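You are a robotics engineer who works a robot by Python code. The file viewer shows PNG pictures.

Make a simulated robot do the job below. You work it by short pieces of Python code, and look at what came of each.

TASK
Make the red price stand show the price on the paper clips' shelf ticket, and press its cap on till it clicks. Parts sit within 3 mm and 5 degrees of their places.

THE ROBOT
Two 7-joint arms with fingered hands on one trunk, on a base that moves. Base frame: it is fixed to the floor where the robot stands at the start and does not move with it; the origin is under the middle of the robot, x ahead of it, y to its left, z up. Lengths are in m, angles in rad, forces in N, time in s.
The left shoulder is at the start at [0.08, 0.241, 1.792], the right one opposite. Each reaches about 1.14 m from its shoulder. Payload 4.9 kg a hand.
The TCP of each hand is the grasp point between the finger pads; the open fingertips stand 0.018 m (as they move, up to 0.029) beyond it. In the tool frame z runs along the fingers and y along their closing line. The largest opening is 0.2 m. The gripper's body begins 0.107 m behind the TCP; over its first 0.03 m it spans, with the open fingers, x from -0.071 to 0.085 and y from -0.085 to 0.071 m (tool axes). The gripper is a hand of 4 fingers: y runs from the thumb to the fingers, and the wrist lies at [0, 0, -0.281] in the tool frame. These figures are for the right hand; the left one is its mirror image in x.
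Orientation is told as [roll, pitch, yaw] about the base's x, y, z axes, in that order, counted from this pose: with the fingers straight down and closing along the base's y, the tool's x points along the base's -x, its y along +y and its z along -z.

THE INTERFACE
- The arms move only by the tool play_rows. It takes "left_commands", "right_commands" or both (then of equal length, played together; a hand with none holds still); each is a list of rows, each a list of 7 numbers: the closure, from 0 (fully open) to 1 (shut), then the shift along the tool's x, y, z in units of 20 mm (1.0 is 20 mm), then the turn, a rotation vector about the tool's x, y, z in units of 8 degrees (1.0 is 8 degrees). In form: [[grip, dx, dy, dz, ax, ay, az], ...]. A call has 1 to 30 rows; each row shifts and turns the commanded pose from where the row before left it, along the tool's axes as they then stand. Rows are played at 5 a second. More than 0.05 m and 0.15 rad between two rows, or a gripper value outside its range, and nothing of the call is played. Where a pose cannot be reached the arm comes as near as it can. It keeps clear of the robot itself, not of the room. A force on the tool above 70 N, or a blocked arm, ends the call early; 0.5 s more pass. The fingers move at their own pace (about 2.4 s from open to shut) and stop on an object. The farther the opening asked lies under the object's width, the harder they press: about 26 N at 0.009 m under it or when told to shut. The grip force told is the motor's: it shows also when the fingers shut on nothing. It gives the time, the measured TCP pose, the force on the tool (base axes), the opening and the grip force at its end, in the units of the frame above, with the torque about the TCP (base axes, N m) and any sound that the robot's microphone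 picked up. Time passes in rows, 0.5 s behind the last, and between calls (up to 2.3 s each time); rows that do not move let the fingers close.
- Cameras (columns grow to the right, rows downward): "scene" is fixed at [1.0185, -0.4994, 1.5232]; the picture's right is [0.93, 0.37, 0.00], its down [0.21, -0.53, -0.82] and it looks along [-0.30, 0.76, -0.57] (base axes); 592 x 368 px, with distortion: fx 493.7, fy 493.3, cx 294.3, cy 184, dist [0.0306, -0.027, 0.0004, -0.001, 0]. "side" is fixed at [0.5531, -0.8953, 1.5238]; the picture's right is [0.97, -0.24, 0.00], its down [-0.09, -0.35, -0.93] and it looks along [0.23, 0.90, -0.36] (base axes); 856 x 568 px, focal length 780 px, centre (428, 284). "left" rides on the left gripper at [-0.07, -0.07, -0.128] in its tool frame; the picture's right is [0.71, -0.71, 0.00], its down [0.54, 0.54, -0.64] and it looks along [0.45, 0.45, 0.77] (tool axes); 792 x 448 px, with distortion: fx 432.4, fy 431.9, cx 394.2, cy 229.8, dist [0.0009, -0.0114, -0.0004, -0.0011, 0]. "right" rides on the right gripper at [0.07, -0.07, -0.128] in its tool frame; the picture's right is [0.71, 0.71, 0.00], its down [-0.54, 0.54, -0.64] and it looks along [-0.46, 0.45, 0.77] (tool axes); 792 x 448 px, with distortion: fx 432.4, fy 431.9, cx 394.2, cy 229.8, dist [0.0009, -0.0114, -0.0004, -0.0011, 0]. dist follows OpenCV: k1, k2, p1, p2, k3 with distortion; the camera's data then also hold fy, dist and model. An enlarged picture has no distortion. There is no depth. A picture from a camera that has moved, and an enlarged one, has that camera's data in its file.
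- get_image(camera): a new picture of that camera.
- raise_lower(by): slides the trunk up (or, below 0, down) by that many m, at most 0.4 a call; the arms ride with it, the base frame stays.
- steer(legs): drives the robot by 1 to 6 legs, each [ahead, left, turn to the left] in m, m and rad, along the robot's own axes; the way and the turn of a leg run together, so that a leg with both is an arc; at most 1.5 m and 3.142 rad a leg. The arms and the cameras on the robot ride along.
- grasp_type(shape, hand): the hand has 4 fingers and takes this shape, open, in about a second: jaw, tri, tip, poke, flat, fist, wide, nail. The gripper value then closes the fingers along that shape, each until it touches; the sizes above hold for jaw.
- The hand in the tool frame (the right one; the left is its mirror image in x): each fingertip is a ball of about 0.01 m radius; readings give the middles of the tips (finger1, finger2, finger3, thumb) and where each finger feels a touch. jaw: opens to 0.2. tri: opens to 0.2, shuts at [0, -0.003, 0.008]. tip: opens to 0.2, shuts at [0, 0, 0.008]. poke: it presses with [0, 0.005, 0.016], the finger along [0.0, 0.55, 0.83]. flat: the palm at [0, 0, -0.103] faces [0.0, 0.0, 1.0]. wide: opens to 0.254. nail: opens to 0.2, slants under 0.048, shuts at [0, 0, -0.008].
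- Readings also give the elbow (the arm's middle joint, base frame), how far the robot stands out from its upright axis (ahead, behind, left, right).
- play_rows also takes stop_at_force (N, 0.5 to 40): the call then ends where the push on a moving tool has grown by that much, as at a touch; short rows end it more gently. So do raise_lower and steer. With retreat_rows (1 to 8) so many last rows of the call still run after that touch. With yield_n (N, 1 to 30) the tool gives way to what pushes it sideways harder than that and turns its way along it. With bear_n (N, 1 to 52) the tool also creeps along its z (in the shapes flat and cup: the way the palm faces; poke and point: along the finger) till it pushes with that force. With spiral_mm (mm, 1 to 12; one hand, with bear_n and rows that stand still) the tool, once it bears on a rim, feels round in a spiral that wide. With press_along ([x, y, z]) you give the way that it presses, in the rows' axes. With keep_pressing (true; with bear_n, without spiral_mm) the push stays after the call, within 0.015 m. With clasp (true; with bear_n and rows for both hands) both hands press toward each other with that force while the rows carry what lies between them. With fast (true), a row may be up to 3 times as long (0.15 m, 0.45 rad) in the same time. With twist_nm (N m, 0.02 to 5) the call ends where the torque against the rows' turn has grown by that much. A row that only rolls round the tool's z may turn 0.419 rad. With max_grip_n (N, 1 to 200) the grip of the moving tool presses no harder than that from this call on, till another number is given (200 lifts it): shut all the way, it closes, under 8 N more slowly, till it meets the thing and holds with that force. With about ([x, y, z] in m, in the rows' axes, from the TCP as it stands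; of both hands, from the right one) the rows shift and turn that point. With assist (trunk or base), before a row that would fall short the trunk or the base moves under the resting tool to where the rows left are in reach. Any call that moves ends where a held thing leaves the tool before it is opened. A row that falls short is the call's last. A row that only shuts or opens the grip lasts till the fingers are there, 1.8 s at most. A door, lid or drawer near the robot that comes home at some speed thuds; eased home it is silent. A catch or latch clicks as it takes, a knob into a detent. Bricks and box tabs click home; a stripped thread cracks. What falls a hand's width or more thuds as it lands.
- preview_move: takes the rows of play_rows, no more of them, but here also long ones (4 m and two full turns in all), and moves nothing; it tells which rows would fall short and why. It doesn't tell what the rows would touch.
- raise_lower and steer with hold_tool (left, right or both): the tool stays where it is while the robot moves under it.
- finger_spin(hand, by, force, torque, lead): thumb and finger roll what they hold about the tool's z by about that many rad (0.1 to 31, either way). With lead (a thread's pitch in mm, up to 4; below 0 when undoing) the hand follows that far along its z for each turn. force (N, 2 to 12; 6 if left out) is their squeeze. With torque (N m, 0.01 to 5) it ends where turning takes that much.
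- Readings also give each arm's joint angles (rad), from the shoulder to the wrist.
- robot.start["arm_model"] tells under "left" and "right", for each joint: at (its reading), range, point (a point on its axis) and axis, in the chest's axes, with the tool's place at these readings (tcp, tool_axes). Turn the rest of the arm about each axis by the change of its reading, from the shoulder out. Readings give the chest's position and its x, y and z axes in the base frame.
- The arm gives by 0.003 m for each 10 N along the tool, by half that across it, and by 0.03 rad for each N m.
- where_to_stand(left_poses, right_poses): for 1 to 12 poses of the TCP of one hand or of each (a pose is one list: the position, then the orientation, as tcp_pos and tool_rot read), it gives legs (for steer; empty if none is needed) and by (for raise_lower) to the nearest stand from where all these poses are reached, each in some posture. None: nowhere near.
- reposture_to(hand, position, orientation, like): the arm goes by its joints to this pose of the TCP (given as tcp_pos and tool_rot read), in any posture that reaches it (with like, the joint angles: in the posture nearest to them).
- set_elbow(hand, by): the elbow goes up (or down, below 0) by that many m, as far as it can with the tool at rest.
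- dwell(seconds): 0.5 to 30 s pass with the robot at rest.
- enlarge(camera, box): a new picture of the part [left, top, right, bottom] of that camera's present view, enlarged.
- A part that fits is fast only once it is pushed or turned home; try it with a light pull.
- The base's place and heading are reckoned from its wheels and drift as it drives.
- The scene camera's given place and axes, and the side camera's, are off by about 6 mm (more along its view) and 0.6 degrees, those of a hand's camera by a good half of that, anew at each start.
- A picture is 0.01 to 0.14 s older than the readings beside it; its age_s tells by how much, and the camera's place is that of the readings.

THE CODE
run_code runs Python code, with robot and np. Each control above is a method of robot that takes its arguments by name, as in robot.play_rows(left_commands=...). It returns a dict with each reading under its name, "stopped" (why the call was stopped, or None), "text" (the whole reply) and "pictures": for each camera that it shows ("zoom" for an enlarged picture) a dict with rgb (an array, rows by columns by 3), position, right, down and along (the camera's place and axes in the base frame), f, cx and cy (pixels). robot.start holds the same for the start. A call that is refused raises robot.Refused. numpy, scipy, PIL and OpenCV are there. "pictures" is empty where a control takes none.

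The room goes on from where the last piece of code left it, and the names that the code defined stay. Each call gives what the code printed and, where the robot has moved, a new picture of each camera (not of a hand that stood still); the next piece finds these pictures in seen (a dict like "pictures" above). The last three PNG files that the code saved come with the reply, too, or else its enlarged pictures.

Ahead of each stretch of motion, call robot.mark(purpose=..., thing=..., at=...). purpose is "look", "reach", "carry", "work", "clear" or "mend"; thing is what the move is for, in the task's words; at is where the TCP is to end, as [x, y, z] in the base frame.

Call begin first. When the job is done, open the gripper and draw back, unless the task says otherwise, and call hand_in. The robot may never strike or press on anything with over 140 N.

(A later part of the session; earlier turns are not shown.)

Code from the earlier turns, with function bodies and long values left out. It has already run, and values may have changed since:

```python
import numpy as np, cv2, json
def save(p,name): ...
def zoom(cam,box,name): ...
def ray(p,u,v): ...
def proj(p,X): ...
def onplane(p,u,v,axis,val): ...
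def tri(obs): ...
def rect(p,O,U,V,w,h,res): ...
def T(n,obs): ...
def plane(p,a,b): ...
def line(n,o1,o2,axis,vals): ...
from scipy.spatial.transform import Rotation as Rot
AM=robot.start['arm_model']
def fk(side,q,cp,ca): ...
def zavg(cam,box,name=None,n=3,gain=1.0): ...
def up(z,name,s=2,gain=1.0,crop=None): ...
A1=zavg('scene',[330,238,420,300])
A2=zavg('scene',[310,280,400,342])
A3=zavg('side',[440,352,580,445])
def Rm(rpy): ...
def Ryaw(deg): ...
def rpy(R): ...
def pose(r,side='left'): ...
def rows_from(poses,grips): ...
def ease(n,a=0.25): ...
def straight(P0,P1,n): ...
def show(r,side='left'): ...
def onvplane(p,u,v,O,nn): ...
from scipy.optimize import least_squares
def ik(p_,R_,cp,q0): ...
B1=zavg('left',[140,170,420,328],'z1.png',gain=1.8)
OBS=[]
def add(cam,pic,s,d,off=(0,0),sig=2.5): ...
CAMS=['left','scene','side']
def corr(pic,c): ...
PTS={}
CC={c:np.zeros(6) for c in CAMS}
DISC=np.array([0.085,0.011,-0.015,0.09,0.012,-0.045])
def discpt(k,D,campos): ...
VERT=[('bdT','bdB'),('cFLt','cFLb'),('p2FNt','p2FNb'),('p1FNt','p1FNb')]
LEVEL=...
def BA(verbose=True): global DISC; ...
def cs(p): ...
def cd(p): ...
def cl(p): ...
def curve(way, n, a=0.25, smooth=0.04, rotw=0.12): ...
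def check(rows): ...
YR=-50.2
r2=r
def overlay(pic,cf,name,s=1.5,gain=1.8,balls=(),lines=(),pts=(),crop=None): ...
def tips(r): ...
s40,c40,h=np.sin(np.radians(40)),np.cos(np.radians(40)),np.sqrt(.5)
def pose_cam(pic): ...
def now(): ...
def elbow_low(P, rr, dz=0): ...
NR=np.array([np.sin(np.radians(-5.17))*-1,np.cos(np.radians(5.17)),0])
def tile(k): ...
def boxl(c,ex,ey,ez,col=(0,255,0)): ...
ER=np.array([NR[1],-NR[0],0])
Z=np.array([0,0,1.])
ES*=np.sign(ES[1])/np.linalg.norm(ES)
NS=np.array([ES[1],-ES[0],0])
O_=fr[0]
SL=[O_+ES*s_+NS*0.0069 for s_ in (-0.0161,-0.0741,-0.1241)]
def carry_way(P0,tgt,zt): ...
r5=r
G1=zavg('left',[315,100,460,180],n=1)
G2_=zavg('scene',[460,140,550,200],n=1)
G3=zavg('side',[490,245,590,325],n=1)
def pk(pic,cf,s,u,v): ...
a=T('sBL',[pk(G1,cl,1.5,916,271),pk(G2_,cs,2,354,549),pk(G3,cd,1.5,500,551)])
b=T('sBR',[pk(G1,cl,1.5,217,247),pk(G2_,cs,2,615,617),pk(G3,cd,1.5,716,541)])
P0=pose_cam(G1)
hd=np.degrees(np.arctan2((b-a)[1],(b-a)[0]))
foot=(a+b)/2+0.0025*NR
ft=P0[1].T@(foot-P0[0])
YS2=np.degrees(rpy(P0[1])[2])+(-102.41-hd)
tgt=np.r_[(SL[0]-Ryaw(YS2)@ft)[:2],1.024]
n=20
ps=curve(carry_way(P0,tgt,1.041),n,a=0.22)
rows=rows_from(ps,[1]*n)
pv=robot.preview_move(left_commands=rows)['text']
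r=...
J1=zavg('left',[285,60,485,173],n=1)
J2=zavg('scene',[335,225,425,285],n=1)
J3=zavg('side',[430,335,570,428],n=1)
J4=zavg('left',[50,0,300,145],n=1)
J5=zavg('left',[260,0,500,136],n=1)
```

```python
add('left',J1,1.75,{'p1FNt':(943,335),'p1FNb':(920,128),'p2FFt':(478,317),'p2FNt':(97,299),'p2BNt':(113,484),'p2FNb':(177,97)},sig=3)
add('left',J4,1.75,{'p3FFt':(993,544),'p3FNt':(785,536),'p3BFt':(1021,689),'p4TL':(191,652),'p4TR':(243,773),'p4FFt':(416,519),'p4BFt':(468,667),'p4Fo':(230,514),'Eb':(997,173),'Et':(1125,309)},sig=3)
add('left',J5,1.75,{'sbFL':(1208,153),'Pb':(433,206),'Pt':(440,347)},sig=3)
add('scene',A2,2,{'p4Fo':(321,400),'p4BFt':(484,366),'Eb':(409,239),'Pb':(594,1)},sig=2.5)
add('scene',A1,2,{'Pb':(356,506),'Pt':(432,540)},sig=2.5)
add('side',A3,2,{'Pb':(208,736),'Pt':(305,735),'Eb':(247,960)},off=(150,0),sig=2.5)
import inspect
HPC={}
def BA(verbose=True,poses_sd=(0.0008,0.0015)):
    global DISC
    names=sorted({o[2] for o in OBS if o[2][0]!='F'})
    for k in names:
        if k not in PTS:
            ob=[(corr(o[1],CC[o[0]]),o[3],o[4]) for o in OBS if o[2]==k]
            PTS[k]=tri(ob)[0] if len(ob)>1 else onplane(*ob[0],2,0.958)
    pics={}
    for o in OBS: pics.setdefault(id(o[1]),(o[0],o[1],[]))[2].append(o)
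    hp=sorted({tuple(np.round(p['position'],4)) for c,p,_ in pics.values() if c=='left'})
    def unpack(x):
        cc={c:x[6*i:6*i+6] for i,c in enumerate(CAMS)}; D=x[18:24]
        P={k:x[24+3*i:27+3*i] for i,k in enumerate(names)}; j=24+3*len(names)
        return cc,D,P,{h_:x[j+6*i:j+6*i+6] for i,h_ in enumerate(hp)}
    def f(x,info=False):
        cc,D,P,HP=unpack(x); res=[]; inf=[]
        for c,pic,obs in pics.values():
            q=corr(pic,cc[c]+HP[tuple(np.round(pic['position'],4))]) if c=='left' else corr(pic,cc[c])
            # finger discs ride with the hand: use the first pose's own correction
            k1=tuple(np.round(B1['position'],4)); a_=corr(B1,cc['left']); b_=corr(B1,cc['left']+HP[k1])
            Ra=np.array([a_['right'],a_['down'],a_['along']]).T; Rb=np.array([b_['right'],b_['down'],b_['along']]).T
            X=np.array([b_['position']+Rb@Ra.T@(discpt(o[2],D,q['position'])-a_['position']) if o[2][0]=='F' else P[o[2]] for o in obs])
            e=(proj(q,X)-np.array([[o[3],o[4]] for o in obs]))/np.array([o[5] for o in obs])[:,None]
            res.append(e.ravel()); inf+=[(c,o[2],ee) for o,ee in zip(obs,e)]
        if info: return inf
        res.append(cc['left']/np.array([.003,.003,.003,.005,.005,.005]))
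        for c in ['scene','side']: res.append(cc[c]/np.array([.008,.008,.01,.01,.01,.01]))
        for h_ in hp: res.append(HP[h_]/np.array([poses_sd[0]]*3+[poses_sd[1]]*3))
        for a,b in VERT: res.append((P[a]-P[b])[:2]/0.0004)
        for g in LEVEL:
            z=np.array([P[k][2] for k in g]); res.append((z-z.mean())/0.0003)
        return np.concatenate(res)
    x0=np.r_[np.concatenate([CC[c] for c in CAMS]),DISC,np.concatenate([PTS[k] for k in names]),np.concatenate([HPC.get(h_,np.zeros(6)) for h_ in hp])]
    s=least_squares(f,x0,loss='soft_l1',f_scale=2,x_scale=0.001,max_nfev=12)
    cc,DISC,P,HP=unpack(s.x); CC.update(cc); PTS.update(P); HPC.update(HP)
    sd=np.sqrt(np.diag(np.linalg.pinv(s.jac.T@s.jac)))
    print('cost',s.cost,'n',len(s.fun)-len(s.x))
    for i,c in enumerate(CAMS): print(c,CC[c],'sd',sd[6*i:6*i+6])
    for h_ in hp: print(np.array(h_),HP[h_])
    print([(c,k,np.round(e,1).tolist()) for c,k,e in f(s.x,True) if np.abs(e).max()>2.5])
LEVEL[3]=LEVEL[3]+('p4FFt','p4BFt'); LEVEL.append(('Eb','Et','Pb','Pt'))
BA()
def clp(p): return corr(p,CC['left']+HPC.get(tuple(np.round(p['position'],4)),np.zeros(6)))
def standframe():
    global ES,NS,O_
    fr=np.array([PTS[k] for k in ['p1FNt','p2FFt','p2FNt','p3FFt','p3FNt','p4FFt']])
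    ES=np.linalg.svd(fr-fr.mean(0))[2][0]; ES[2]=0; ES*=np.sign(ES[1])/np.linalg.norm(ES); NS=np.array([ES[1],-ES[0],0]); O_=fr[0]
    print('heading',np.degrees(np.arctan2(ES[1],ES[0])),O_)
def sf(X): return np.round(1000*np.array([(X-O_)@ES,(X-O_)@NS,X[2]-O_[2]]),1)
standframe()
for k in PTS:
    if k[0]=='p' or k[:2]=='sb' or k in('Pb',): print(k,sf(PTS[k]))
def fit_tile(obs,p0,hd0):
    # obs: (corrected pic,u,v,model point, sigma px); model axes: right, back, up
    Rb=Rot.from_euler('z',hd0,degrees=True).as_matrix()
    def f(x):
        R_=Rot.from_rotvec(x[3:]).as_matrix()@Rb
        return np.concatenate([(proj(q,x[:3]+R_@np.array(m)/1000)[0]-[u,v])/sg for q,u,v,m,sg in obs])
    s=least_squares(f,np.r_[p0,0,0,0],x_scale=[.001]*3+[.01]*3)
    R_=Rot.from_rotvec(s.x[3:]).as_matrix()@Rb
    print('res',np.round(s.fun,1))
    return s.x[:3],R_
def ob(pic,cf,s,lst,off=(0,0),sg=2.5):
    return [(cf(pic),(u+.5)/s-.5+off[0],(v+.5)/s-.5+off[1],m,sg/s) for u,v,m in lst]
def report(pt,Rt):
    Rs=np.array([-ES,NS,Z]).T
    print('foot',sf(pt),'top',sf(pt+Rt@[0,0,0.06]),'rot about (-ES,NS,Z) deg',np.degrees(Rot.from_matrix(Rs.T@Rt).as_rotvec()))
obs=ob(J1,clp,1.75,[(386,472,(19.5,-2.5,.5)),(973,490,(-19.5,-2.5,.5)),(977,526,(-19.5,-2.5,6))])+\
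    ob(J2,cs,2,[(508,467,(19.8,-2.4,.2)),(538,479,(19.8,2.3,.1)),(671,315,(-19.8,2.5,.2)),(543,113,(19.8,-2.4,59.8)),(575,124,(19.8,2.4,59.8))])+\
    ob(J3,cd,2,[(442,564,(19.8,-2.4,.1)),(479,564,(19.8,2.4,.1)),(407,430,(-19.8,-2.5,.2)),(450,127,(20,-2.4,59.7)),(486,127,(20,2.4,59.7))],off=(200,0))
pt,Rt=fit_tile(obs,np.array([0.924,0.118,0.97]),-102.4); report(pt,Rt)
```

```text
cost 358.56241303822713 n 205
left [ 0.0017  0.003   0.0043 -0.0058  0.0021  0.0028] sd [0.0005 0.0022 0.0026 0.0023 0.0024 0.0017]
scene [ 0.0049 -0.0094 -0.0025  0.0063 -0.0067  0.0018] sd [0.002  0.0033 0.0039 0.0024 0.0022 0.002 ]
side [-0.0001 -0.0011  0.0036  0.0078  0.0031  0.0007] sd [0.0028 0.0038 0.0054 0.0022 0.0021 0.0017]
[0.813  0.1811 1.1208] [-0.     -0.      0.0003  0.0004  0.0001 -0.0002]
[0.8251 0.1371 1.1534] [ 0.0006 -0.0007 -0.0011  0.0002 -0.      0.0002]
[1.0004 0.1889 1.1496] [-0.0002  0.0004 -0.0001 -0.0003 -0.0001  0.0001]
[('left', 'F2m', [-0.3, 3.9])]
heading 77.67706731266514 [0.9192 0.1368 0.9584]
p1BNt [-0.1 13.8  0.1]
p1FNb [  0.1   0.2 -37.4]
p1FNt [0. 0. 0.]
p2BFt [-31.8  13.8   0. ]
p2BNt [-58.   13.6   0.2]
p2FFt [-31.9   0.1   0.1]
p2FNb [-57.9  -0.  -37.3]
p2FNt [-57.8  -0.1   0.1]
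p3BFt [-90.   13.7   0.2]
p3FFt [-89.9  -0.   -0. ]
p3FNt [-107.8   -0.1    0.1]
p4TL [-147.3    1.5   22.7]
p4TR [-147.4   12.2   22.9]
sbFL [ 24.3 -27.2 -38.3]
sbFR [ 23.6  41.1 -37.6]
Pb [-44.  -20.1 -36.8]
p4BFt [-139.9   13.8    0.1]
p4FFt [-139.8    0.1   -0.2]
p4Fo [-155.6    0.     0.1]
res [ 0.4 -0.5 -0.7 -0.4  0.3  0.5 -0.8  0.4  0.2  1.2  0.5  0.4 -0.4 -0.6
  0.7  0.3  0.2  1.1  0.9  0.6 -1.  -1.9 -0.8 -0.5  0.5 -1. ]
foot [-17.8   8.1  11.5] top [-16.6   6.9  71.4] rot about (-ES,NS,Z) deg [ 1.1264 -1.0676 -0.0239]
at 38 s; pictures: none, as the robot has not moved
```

```python
BA(); standframe()
pt,Rt=fit_tile(obs,np.array([0.924,0.118,0.97]),-102.4); report(pt,Rt)
def slotpt(s_,z_): return O_+ES*s_+NS*0.0069+Z*z_
def hand_for(P0,pt,Rt,pgoal,Rgoal):
    dR=Rgoal@Rt.T
    return pgoal+dR@(P0[0]-pt),dR@P0[1]
RS=np.array([-ES,NS,Z]).T
P0=pose_cam(J1)
P1=hand_for(P0,pt,Rt,slotpt(-0.016,0.0025),RS); print(P1[0]-P0[0],np.degrees(rpy(P1[1])))
n=4; rows=rows_from(straight(P0,P1,n),[1]*n)
robot.mark(purpose='carry',thing='digit tile 2',at=P1[0].tolist())
r=robot.play_rows(left_commands=rows); show(r)
K1=zavg('left',[285,75,485,188],n=1); K2=zavg('scene',[335,225,425,285],n=1); K3=zavg('side',[430,335,570,428],n=1)
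P=pose_cam(K1); print('err',P[0]-P1[0],np.degrees(rpy(P[1])-rpy(P1[1])))
def tilelines(p,R_): return boxl(p+R_[:,2]*0.03,0.02*R_[:,0],0.0025*R_[:,1],0.03*R_[:,2])
gl=tilelines(slotpt(-0.016,0.0025),RS); sp=[PTS[k] for k in PTS if k[0]=='p']
overlay(K1,cl,'z1.png',s=1.75,gain=2,lines=gl,pts=sp);overlay(K2,cs,'z2.png',s=2,gain=2,lines=gl); overlay(K3,cd,'z3.png',s=2,gain=1.8,lines=gl,crop=[400,0,1300,1136])
```

```text
cost 36.99602665984243 n 205
left [ 0.0018  0.0034  0.0036 -0.0053  0.002   0.0024] sd [0.0004 0.0022 0.0026 0.0023 0.0024 0.0016]
scene [ 0.0062 -0.0098 -0.0053  0.0058 -0.0085  0.0018] sd [0.002  0.0033 0.0039 0.0024 0.0022 0.002 ]
side [ 0.0016 -0.0026 -0.0002  0.0069  0.0019  0.0005] sd [0.0028 0.0038 0.0053 0.0021 0.0021 0.0017]
[0.813  0.1811 1.1208] [-0.0002 -0.0003  0.0002  0.0014  0.0005 -0.0007]
[0.8251 0.1371 1.1534] [ 0.0002 -0.0004 -0.0007  0.0002 -0.0002  0.0008]
[1.0004 0.1889 1.1496] [-0.0004 -0.0001 -0.0002 -0.001  -0.0001  0.0001]
[('left', 'F2m', [-0.2, 3.8])]
heading 77.61507942002524 [0.9196 0.1363 0.9586]
res [ 0.4 -0.5 -0.7 -0.4  0.3  0.5 -0.8  0.4  0.2  1.2  0.5  0.4 -0.4 -0.6
  0.7  0.3  0.2  1.1  0.9  0.6 -1.  -1.9 -0.8 -0.5  0.5 -1. ]
foot [-17.4   7.6  11.2] top [-16.3   6.4  71.2] rot about (-ES,NS,Z) deg [ 1.127  -1.0669  0.0381]
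[ 0.0004  0.0003 -0.0087] [  -1.4841   -0.0239 -144.7535]
stopped None t 39.5
  tcp_pos [0.9239, 0.121, 1.017]
  tool_rot [-0.023, 0.002, -2.527]
  contact_force [-0.8, 0.4, 0.0]
  moment [0.04, 0.0, 0.02]
  grip_width 0.007
  gripper_force 12.7
  fingertips [[-0.0114, -0.0011, 0.0071], [0.0006, 0.0128, 0.0082], [0.0151, 0.0016, 0.0085], [-0.0002, -0.0108, 0.0085]]
  joint angles [-0.066, 0.419, -0.215, 1.464, 0.079, -1.89, -0.471]
  elbow [0.5617, 0.304, 1.2201]
  chest [0.2321, 0.1468, 1.6082] base [0.2297, 0.1486, -0.197]
  > left_touch: [[-0.0073, 0.002, 0.007], [-0.0039, 0.0078, 0.007], [0.0093, -0.0035, 0.0078], [0.0028, -0.0063, 0.0077]]
  > stops so far: 2
err [-0.0004  0.0003  0.0007] [0.1808 0.1858 0.0359]
at 39 s; pictures: scene, left, side, z1.png, z2.png, z3.png
```

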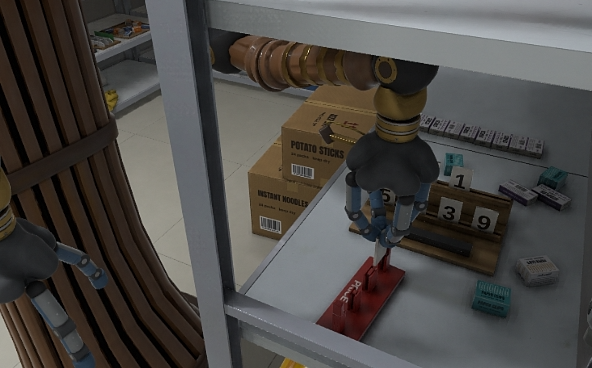

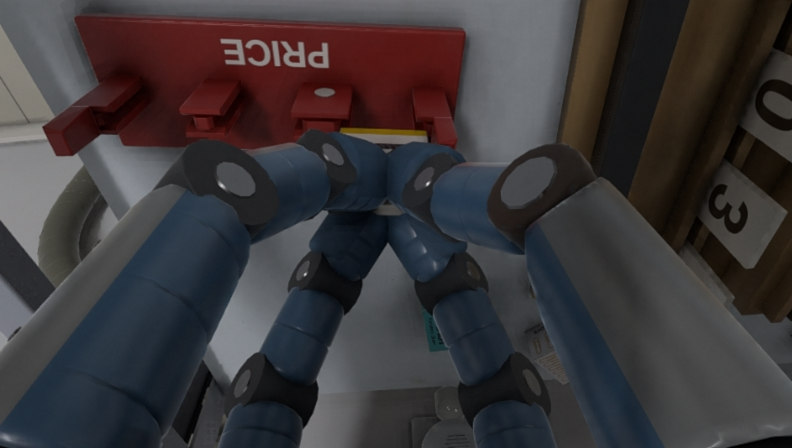

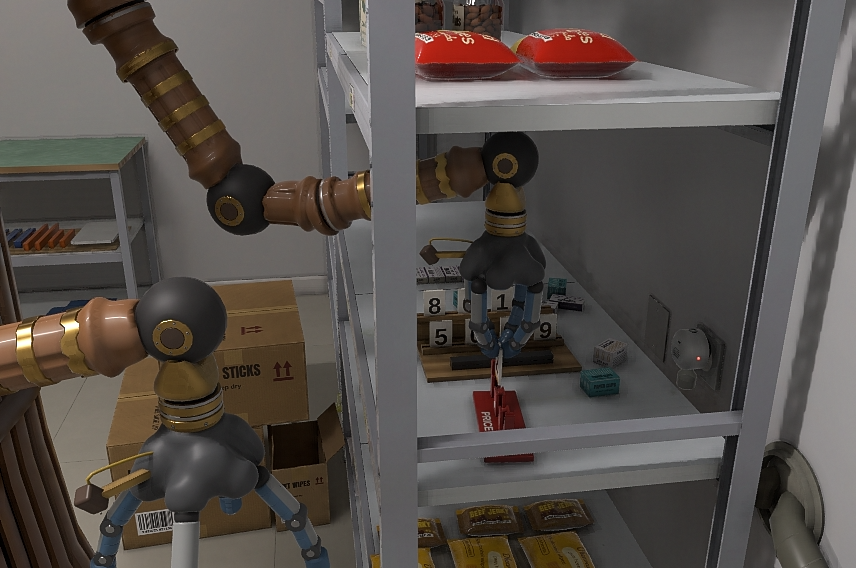

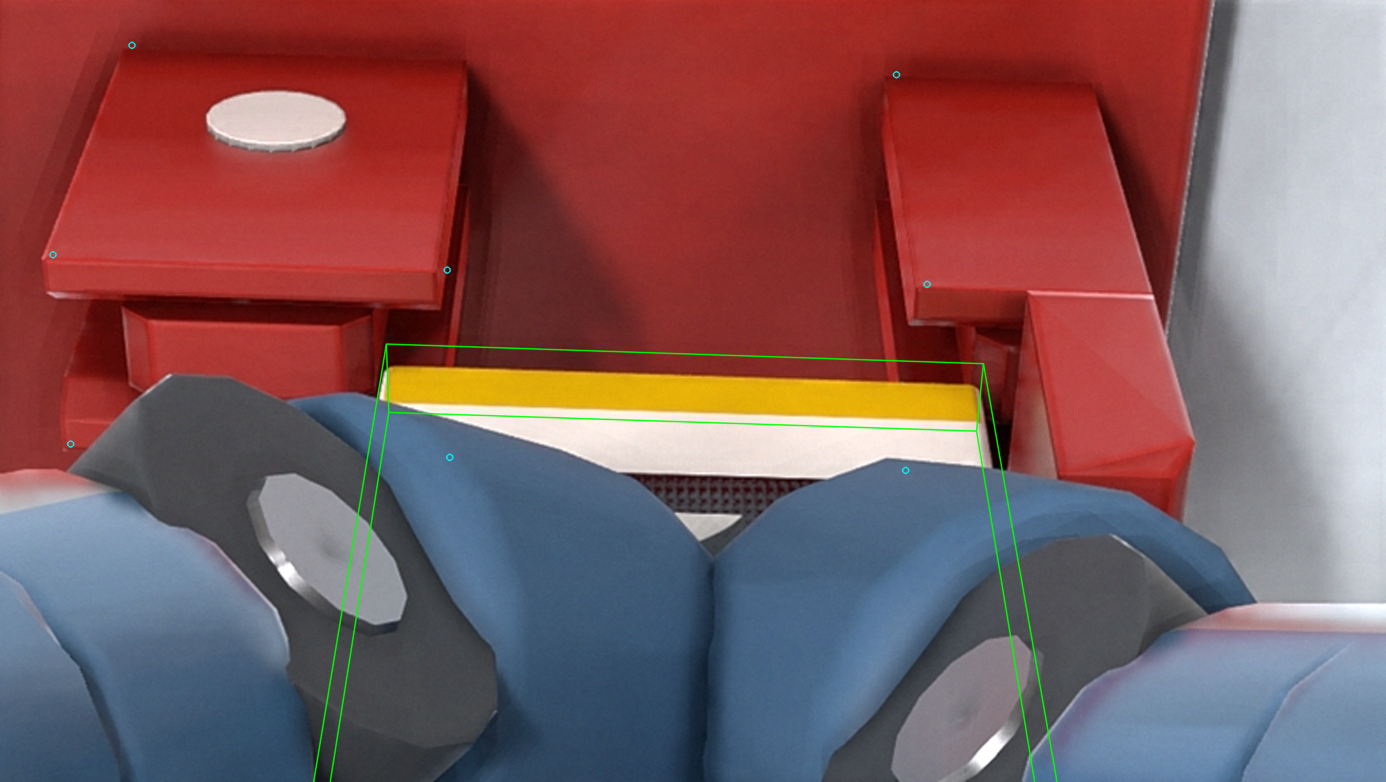

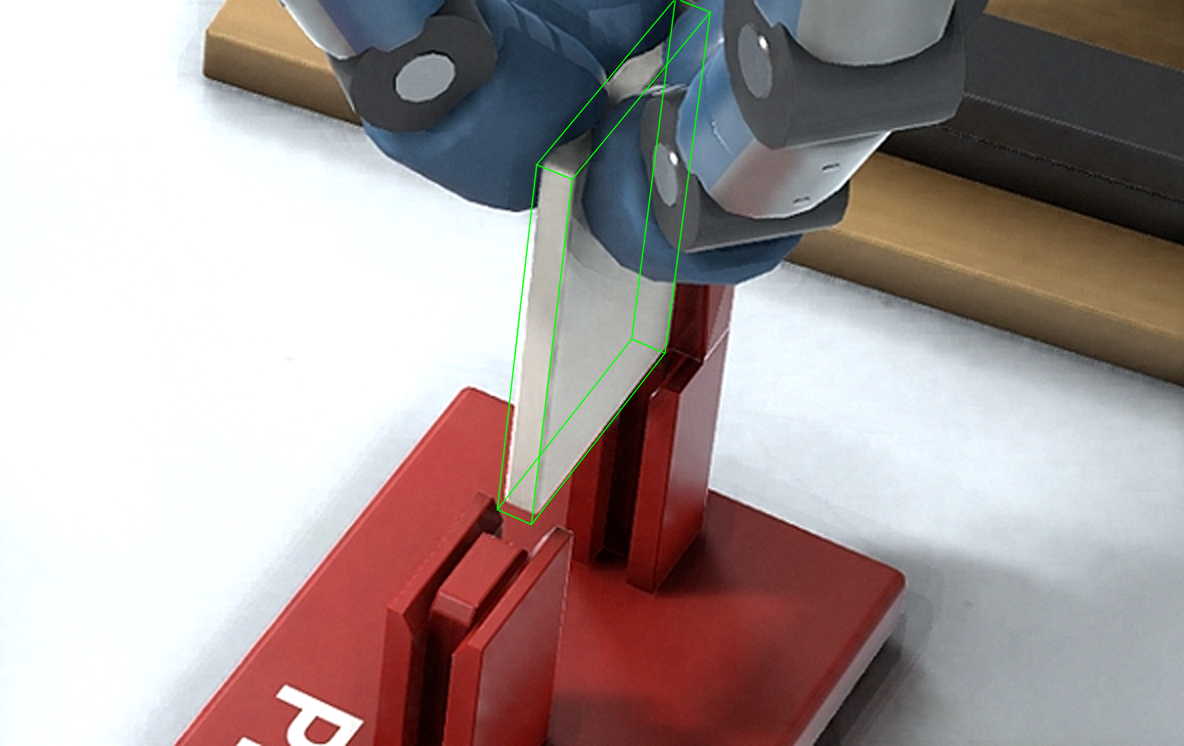

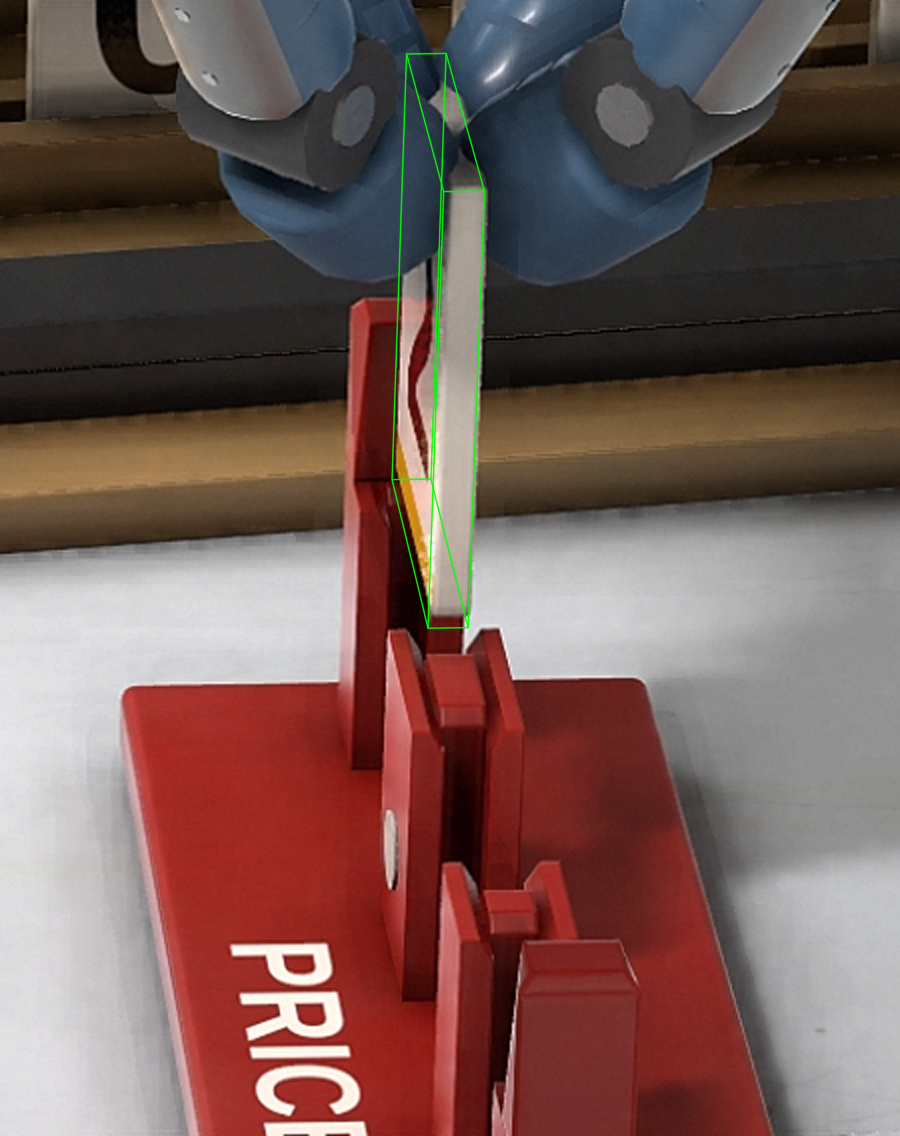

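```python
def down_rows(P0,steps,lat=np.zeros(3),g=1):
    ps=[P0]; z=0
    for i,s_ in enumerate(steps):
        z+=s_/1000; ps.append((P0[0]+lat*min(1,(i+1)/1.0)-Z*z,P0[1]))
    return rows_from(ps,[g]*len(steps)),ps[-1][0]
P0=pose_cam(K1)
rows,end=down_rows(P0,[1.5,2,2,2.5,4,5,5,5,5,4,2.5,1.5,1,0.6],lat=-0.0004*ES-0.0004*NS)
robot.mark(purpose='carry',thing='digit tile 2',at=end.tolist())
r=robot.play_rows(left_commands=rows,stop_at_force=4); show(r)
K1=zavg('left',[240,60,540,230],n=1); K2=zavg('scene',[330,235,420,297],n=1); K3=zavg('side',[430,345,570,438],n=1)
P=pose_cam(K1); print('err',P[0]-end,P[0])
gl=tilelines(slotpt(-0.016,-0.0375),RS)
overlay(K2,cs,'z2.png',s=2,gain=2,lines=gl); overlay(K3,cd,'z3.png',s=2,gain=1.8,lines=gl,crop=[400,0,1300,1136])
```

```text
stopped None t 42.8
  tcp_pos [0.9229, 0.1215, 0.9757]
  tool_rot [-0.023, 0.002, -2.527]
  contact_force [-0.1, 0.8, 2.5]
  moment [0.0, -0.01, 0.01]
  grip_width 0.0073
  gripper_force 12.0
  fingertips [[-0.0114, -0.0011, 0.0071], [0.0008, 0.0126, 0.0067], [0.0142, 0.0011, 0.0068], [-0.0002, -0.0108, 0.0085]]
  joint angles [-0.068, 0.401, -0.216, 1.388, 0.073, -1.796, -0.475]
  elbow [0.5564, 0.3056, 1.212]
  chest [0.2319, 0.147, 1.6082] base [0.2297, 0.1486, -0.197]
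  > left_touch: [[-0.0067, 0.003, 0.0073], [-0.0029, 0.0086, 0.0085], [0.0088, -0.0035, 0.0086], [0.0036, -0.0068, 0.0083]]
  > stops so far: 2
err [-0.0001  0.0005 -0.001 ] [0.9226 0.121  0.9745]
at 43 s; pictures: scene, left, side, z2.png, z3.png
```

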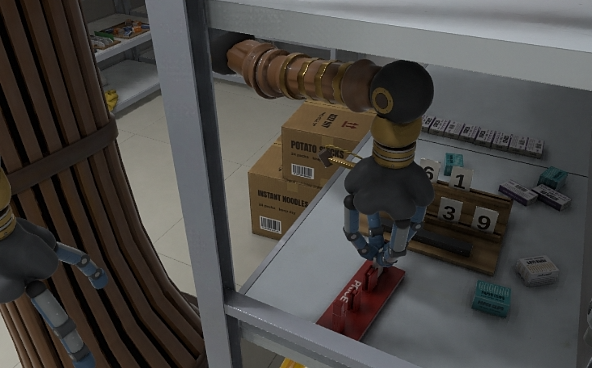

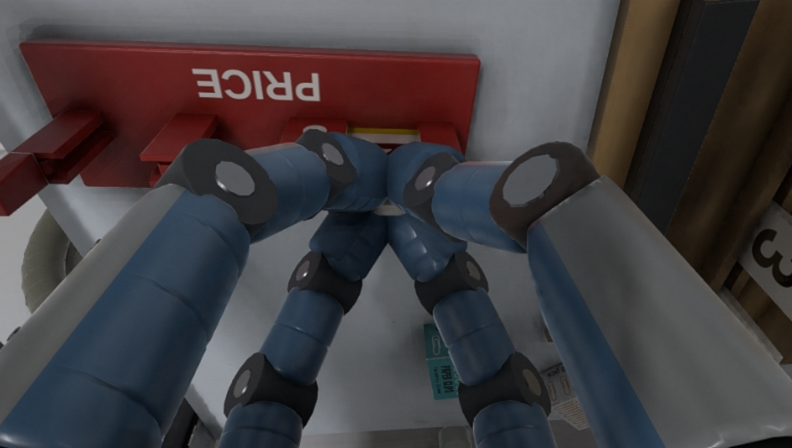

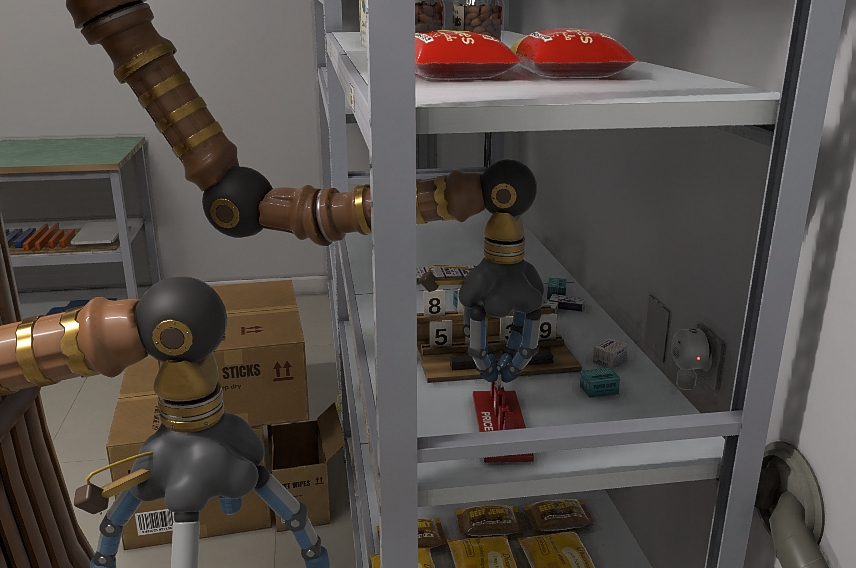

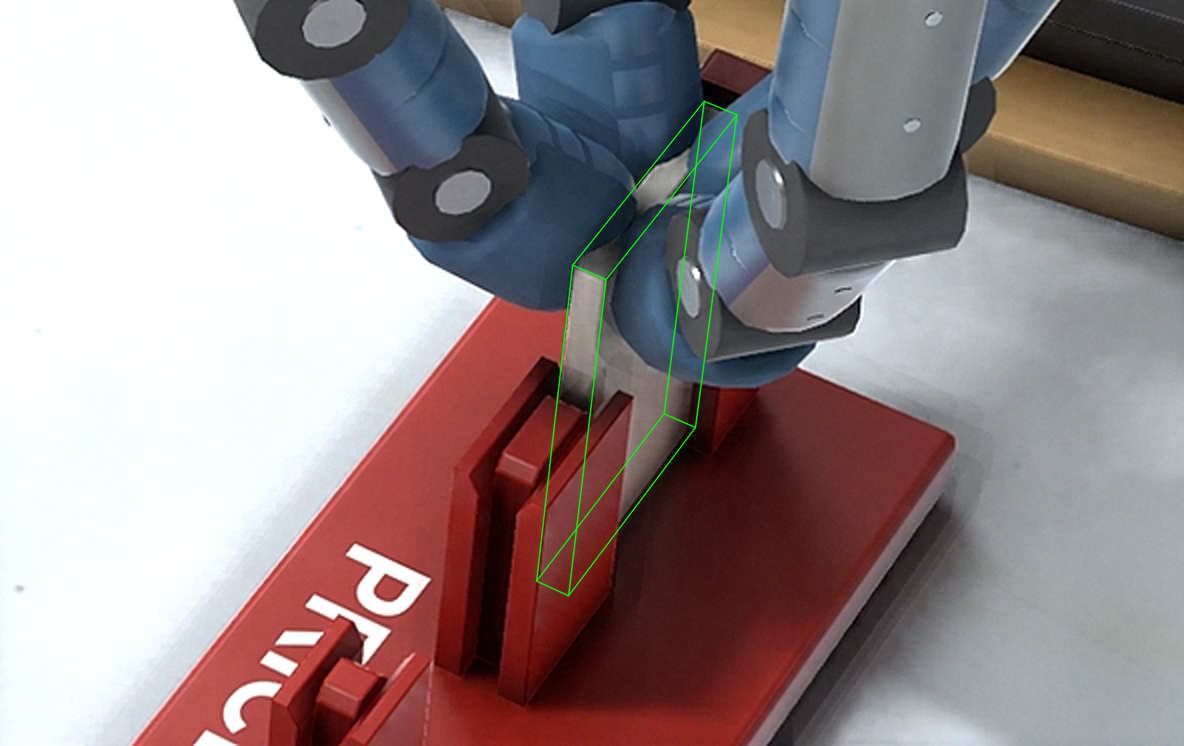

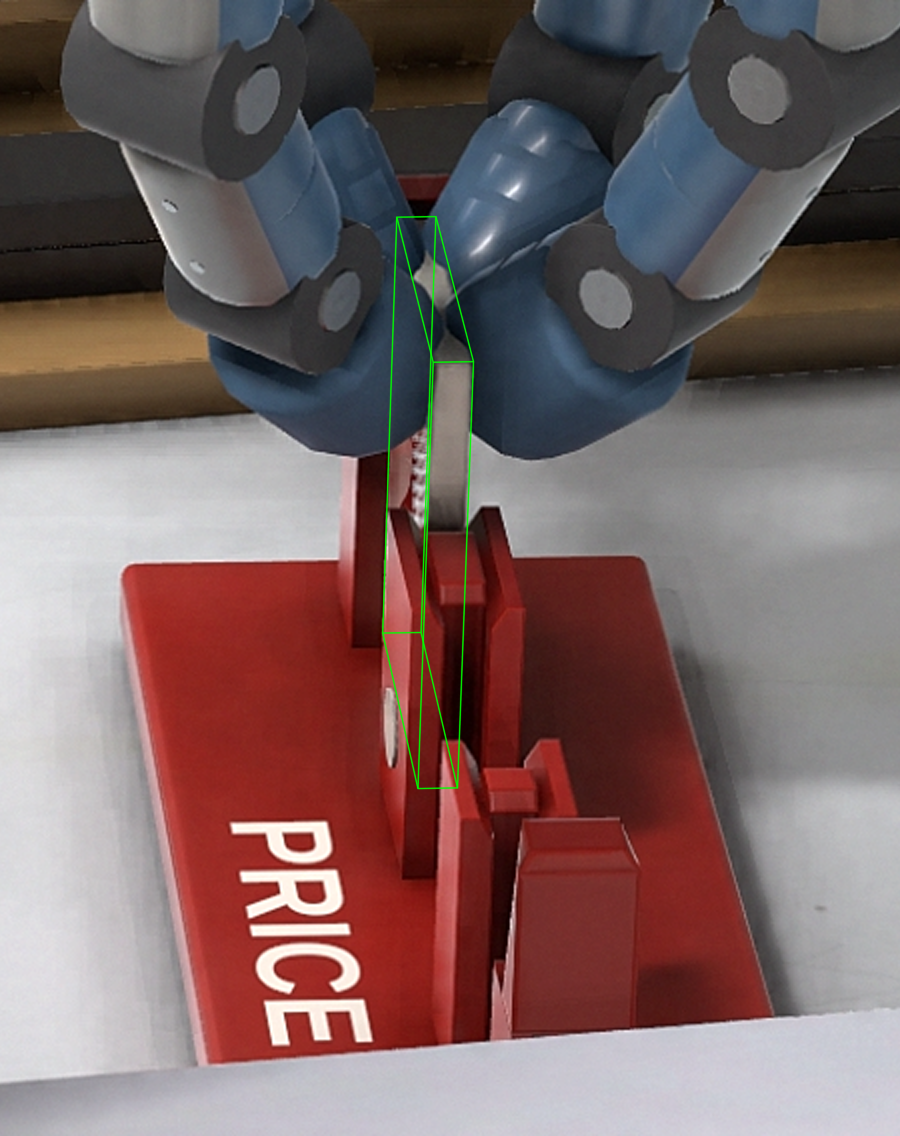

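```python
nb=np.array([np.cos(-0.104),np.sin(-0.104),0])
def beamdist(X):
    u=(X-np.array([0.703,0,0]))@nb; du=max(0-u,u-0.032,0); dz=max(1.345-X[2],0); return np.hypot(du,dz)
def armclear(q,cp,ca):
    pts,t,Rt=fk('left',q,np.array(cp),ca); W=pts[5]; a=(W-pts[4])/np.linalg.norm(W-pts[4])
    return round(min(beamdist(W-a*s_) for s_ in np.linspace(0,0.36,37)),3), round(beamdist(pts[3]),3)
print('at the block',armclear([-0.621,0.904,1.333,1.374,-0.88,-1.637,0.194],[0.2328,0.1473,1.5757],r2['chest axes']))
print('tile 2 lifted',armclear(r5['left_joint angles'],r5['chest position'],r5['chest axes']))
def ik2(P,cp,ca,q0):
    lo,hi=np.array(AM['left']['range']).T; q0=np.array(q0)
    def f(q):
        pts,t,Rt=fk('left',q,cp,ca)
        return np.r_[(t-P[0])*100,Rot.from_matrix(Rt.T@P[1]).as_rotvec()*30,(q-q0)*0.05]
    return least_squares(f,np.clip(q0,lo+1e-3,hi-1e-3),bounds=(lo,hi)).x
def simpath(ps,rr,dz=0,every=1):
    q=rr['left_joint angles']; cp=np.array(rr['chest position'])+[0,0,dz]
    for i,p_ in enumerate(ps):
        q=ik2(p_,cp,rr['chest axes'],q)
        if i%every==0 or i==len(ps)-1: print(p_[0],'q6',round(q[5],2),'q3',round(q[2],2),'q7',round(q[6],2),'forearm/elbow to beam',armclear(q,cp,rr['chest axes']))
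T8=tile(8);T0=tile(0); print(T8,T0)
for dz in (0.025,0.04):
    print(dz); simpath([(np.r_[T8[:2],1.005],Ryaw(YR)),(np.r_[T8[:2],1.042],Ryaw(YR)),(np.r_[slotpt(-0.074,0)[:2],1.04],Ryaw(-147)),(np.r_[T0[:2],1.02],Ryaw(YR)),(np.r_[slotpt(-0.124,0)[:2],1.04],Ryaw(-147)),(np.array([0.977,0.248,0.935]),Ryaw(YR))],r,dz)
```

```text
at the block (np.float64(0.057), np.float64(0.098))
tile 2 lifted (np.float64(0.078), np.float64(0.091))
[0.8927 0.3911 1.0099] [0.9497 0.3144 0.9797]
0.025
[0.8927 0.3911 1.005 ] q6 -1.87 q3 0.14 q7 0.62 forearm/elbow to beam (np.float64(0.091), np.float64(0.289))
[0.8927 0.3911 1.042 ] q6 -1.95 q3 0.14 q7 0.62 forearm/elbow to beam (np.float64(0.064), np.float64(0.28))
[0.9105 0.0625 1.04  ] q6 -1.84 q3 -0.27 q7 -0.4 forearm/elbow to beam (np.float64(0.074), np.float64(0.19))
[0.9497 0.3144 1.02  ] q6 -1.85 q3 0.11 q7 0.75 forearm/elbow to beam (np.float64(0.092), np.float64(0.228))
[0.8997 0.0137 1.04  ] q6 -1.82 q3 -0.3 q7 -0.32 forearm/elbow to beam (np.float64(0.071), np.float64(0.177))
[0.977 0.248 0.935] q6 -1.6 q3 0.06 q7 0.87 forearm/elbow to beam (np.float64(0.136), np.float64(0.195))
0.04
[0.8927 0.3911 1.005 ] q6 -1.83 q3 0.14 q7 0.62 forearm/elbow to beam (np.float64(0.088), np.float64(0.285))
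[0.8927 0.3911 1.042 ] q6 -1.92 q3 0.14 q7 0.62 forearm/elbow to beam (np.float64(0.061), np.float64(0.277))
[0.9105 0.0625 1.04  ] q6 -1.81 q3 -0.27 q7 -0.41 forearm/elbow to beam (np.float64(0.068), np.float64(0.185))
[0.9497 0.3144 1.02  ] q6 -1.81 q3 0.11 q7 0.75 forearm/elbow to beam (np.float64(0.087), np.float64(0.223))
[0.8997 0.0137 1.04  ] q6 -1.79 q3 -0.3 q7 -0.32 forearm/elbow to beam (np.float64(0.065), np.float64(0.172))
[0.977 0.248 0.935] q6 -1.57 q3 0.06 q7 0.87 forearm/elbow to beam (np.float64(0.128), np.float64(0.186))
at 43 s; pictures: none, as the robot has not moved
```

```python
robot.mark(purpose='clear',thing='digit tile 2',at=[0.9226,0.121,1.0])
r=robot.play_rows(left_commands=[[0.915,0,0,0,0,0,0],[0.915,0,0,0,0,0,0]]); show(r)
if not r['stopped']:
    r=robot.raise_lower(by=0.026); show(r)
P0=now(); print(P0[0])
G8=np.r_[T8[:2],1.002]
way=[P0,(P0[0]+[0.0,0.01,0.016],Ryaw(-143)),(np.array([0.912,0.26,1.026]),Ryaw(-92)),(np.array([0.896,0.362,1.032]),Ryaw(-53)),(np.r_[T8[:2]+[0,-0.003],1.027],Ryaw(YR)),(np.r_[T8[:2],1.016],Ryaw(YR)),(G8,Ryaw(YR))]
n=22; ps=curve(way,n,a=0.25); rows=rows_from(ps,[0.915,0.915,0.9]+[0.76]*(n-3)); print(check(rows)); simpath(ps,r)
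```

```text
stopped None t 44.1
  tcp_pos [0.9237, 0.1212, 0.9741]
  tool_rot [-0.023, 0.002, -2.527]
  contact_force [-0.3, 0.1, -0.9]
  moment [-0.02, 0.02, 0.0]
  grip_width 0.0171
  gripper_force 0.1
  fingertips [[-0.0185, 0.0005, 0.0081], [-0.0009, 0.0184, 0.0077], [0.0185, 0.0006, 0.0081], [0.0005, -0.0179, 0.0077]]
  joint angles [-0.068, 0.401, -0.216, 1.386, 0.073, -1.796, -0.475]
  elbow [0.5564, 0.3056, 1.212]
  chest [0.2321, 0.1468, 1.6082] base [0.2297, 0.1486, -0.197]
  > left_mean force: [-0.01, 0.18, 0.74]
  > right_mean force: [0.13, 0.0, -0.1]
  > stops so far: 2
stopped None t 45.1
  tcp_pos [0.9229, 0.1205, 1.0015]
  tool_rot [-0.023, 0.002, -2.527]
  contact_force [0.2, -0.1, -0.6]
  moment [0.0, -0.05, 0.01]
  grip_width 0.0177
  gripper_force 0.1
  fingertips [[-0.0185, 0.0005, 0.0081], [-0.0009, 0.0184, 0.0077], [0.0185, 0.0006, 0.0081], [0.0005, -0.0179, 0.0077]]
  joint angles [-0.065, 0.403, -0.225, 1.377, 0.077, -1.787, -0.473]
  elbow [0.5559, 0.3062, 1.2434]
  chest [0.2326, 0.1471, 1.6388] base [0.2297, 0.1486, -0.197]
  > stops so far: 2
[0.9234 0.1205 1.0004]
(np.float64(0.02010457428509382), np.float64(0.1422101305659737))
[0.9234 0.1205 1.0004] q6 -1.78 q3 -0.22 q7 -0.48 forearm/elbow to beam (np.float64(0.098), np.float64(0.201))
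[0.9234 0.1215 1.0024] q6 -1.78 q3 -0.22 q7 -0.48 forearm/elbow to beam (np.float64(0.097), np.float64(0.202))
[0.9234 0.1245 1.0088] q6 -1.79 q3 -0.22 q7 -0.47 forearm/elbow to beam (np.float64(0.093), np.float64(0.205))
[0.9234 0.1299 1.0162] q6 -1.8 q3 -0.21 q7 -0.47 forearm/elbow to beam (np.float64(0.089), np.float64(0.208))
[0.9233 0.1386 1.0181] q6 -1.81 q3 -0.2 q7 -0.45 forearm/elbow to beam (np.float64(0.088), np.float64(0.212))
[0.9228 0.151  1.02  ] q6 -1.82 q3 -0.18 q7 -0.4 forearm/elbow to beam (np.float64(0.087), np.float64(0.217))
[0.9217 0.1676 1.0216] q6 -1.83 q3 -0.16 q7 -0.33 forearm/elbow to beam (np.float64(0.087), np.float64(0.224))
[0.9201 0.1852 1.0228] q6 -1.84 q3 -0.13 q7 -0.24 forearm/elbow to beam (np.float64(0.086), np.float64(0.231))
[0.9183 0.2036 1.0236] q6 -1.85 q3 -0.1 q7 -0.14 forearm/elbow to beam (np.float64(0.085), np.float64(0.238))
[0.9163 0.2223 1.0243] q6 -1.86 q3 -0.08 q7 -0.04 forearm/elbow to beam (np.float64(0.084), np.float64(0.244))
[0.9142 0.2408 1.025 ] q6 -1.87 q3 -0.05 q7 0.06 forearm/elbow to beam (np.float64(0.083), np.float64(0.25))
[0.9122 0.2587 1.0259] q6 -1.88 q3 -0.02 q7 0.15 forearm/elbow to beam (np.float64(0.082), np.float64(0.255))
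[0.91   0.2758 1.0271] q6 -1.89 q3 0.01 q7 0.24 forearm/elbow to beam (np.float64(0.08), np.float64(0.26))
[0.9074 0.2925 1.0285] q6 -1.89 q3 0.03 q7 0.34 forearm/elbow to beam (np.float64(0.079), np.float64(0.264))
[0.9045 0.3093 1.0298] q6 -1.9 q3 0.06 q7 0.44 forearm/elbow to beam (np.float64(0.077), np.float64(0.269))
[0.9016 0.3264 1.031 ] q6 -1.91 q3 0.09 q7 0.53 forearm/elbow to beam (np.float64(0.075), np.float64(0.272))
[0.8986 0.3444 1.0317] q6 -1.91 q3 0.11 q7 0.6 forearm/elbow to beam (np.float64(0.073), np.float64(0.276))
[0.8958 0.3635 1.032 ] q6 -1.91 q3 0.13 q7 0.63 forearm/elbow to beam (np.float64(0.072), np.float64(0.279))
[0.8931 0.3832 1.0292] q6 -1.91 q3 0.15 q7 0.63 forearm/elbow to beam (np.float64(0.072), np.float64(0.282))
[0.8927 0.3905 1.021 ] q6 -1.89 q3 0.15 q7 0.62 forearm/elbow to beam (np.float64(0.078), np.float64(0.284))
[0.8927 0.3911 1.0103] q6 -1.87 q3 0.16 q7 0.62 forearm/elbow to beam (np.float64(0.086), np.float64(0.286))
[0.8927 0.3911 1.0041] q6 -1.85 q3 0.16 q7 0.62 forearm/elbow to beam (np.float64(0.09), np.float64(0.287))
[0.8927 0.3911 1.002 ] q6 -1.85 q3 0.16 q7 0.62 forearm/elbow to beam (np.float64(0.092), np.float64(0.288))
at 45 s; pictures: scene, right, left, side
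```

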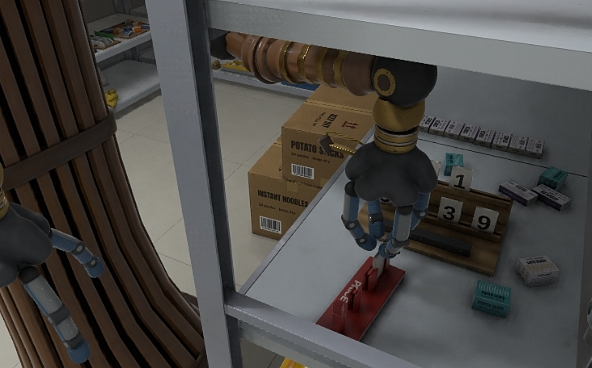

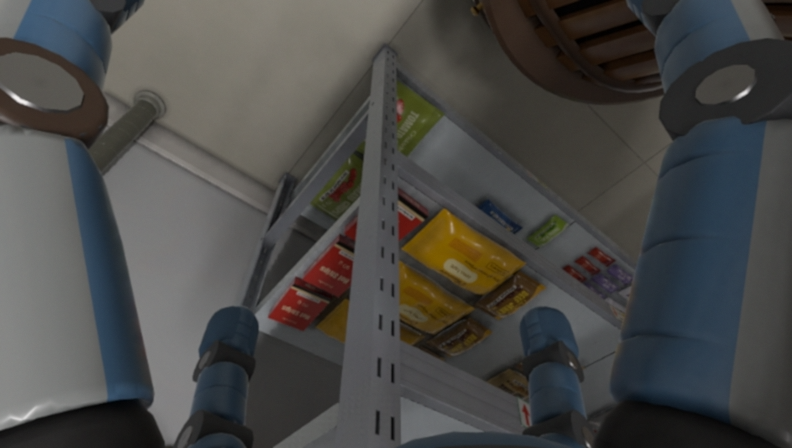

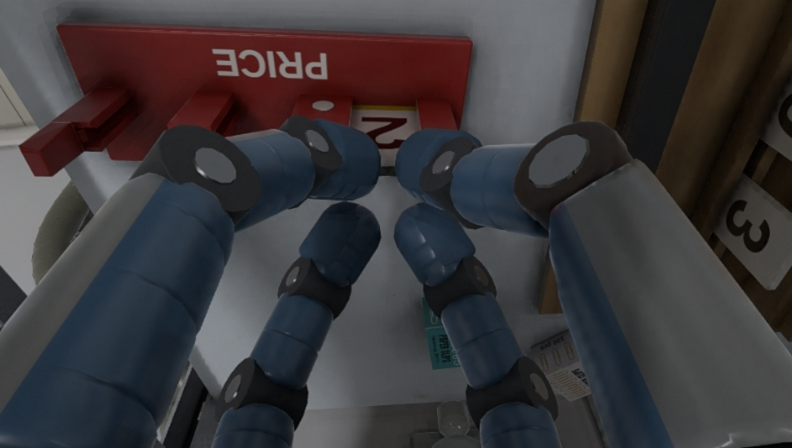

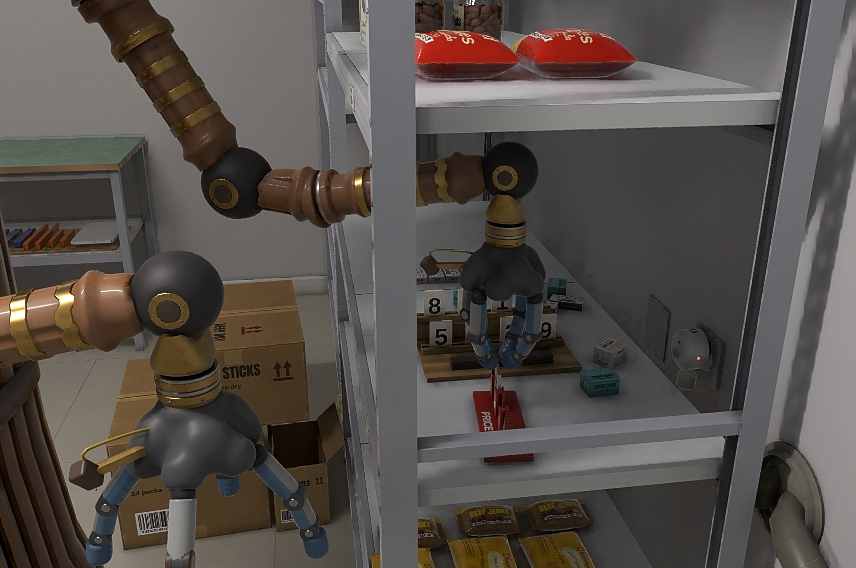

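```python
way=[P0,(P0[0]+[0.0,0.01,0.016],Ryaw(-143)),(np.array([0.912,0.26,1.026]),Ryaw(-92)),(np.array([0.896,0.362,1.033]),Ryaw(-53)),(np.r_[T8[:2]+[0,-0.003],1.029],Ryaw(YR)),(np.r_[T8[:2],1.016],Ryaw(YR)),(G8,Ryaw(YR))]
n=22; ps=curve(way,n,a=0.25); rows=rows_from(ps,[0.915,0.915,0.9]+[0.76]*(n-3)); print(check(rows))
robot.mark(purpose='reach',thing='digit tile 8',at=G8.tolist())
r=robot.play_rows(left_commands=rows); show(r)
E1=zavg('left',[290,110,490,260],n=1); E2=zavg('scene',[355,120,450,195],n=1)
P=pose_cam(E1); print('err',P[0]-G8,np.degrees(rpy(P[1])))
RR=np.array([ER,NR,Z]).T
tl=tilelines(T8-0.06*Z,RR)
overlay(E1,cl,'z1.png',gain=2.2,lines=tl,pts=[P[0]]); overlay(E2,cs,'z2.png',s=2,gain=2.2,lines=tl)
```

```text
(np.float64(0.020173125499074806), np.float64(0.1429077338715329))
stopped None t 50.5
  tcp_pos [0.8949, 0.3922, 1.0018]
  tool_rot [-0.005, 0.005, -0.888]
  contact_force [0.9, -0.4, 0.8]
  moment [0.01, 0.02, 0.0]
  grip_width 0.0479
  gripper_force 0.0
  fingertips [[-0.0349, 0.0005, 0.0081], [0.0004, 0.0342, 0.0082], [0.034, -0.0002, 0.0072], [0.0006, -0.0337, 0.0081]]
  joint angles [0.105, 0.208, 0.159, 1.648, -0.035, -1.859, 0.613]
  elbow [0.489, 0.3659, 1.2086]
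  chest [0.2329, 0.1493, 1.6373] base [0.2297, 0.1486, -0.197]
  > stops so far: 2
err [0.0012 0.0004 0.0001] [ -0.2791   0.3838 -50.7551]
at 50 s; pictures: scene, left, side, z1.png, z2.png
```

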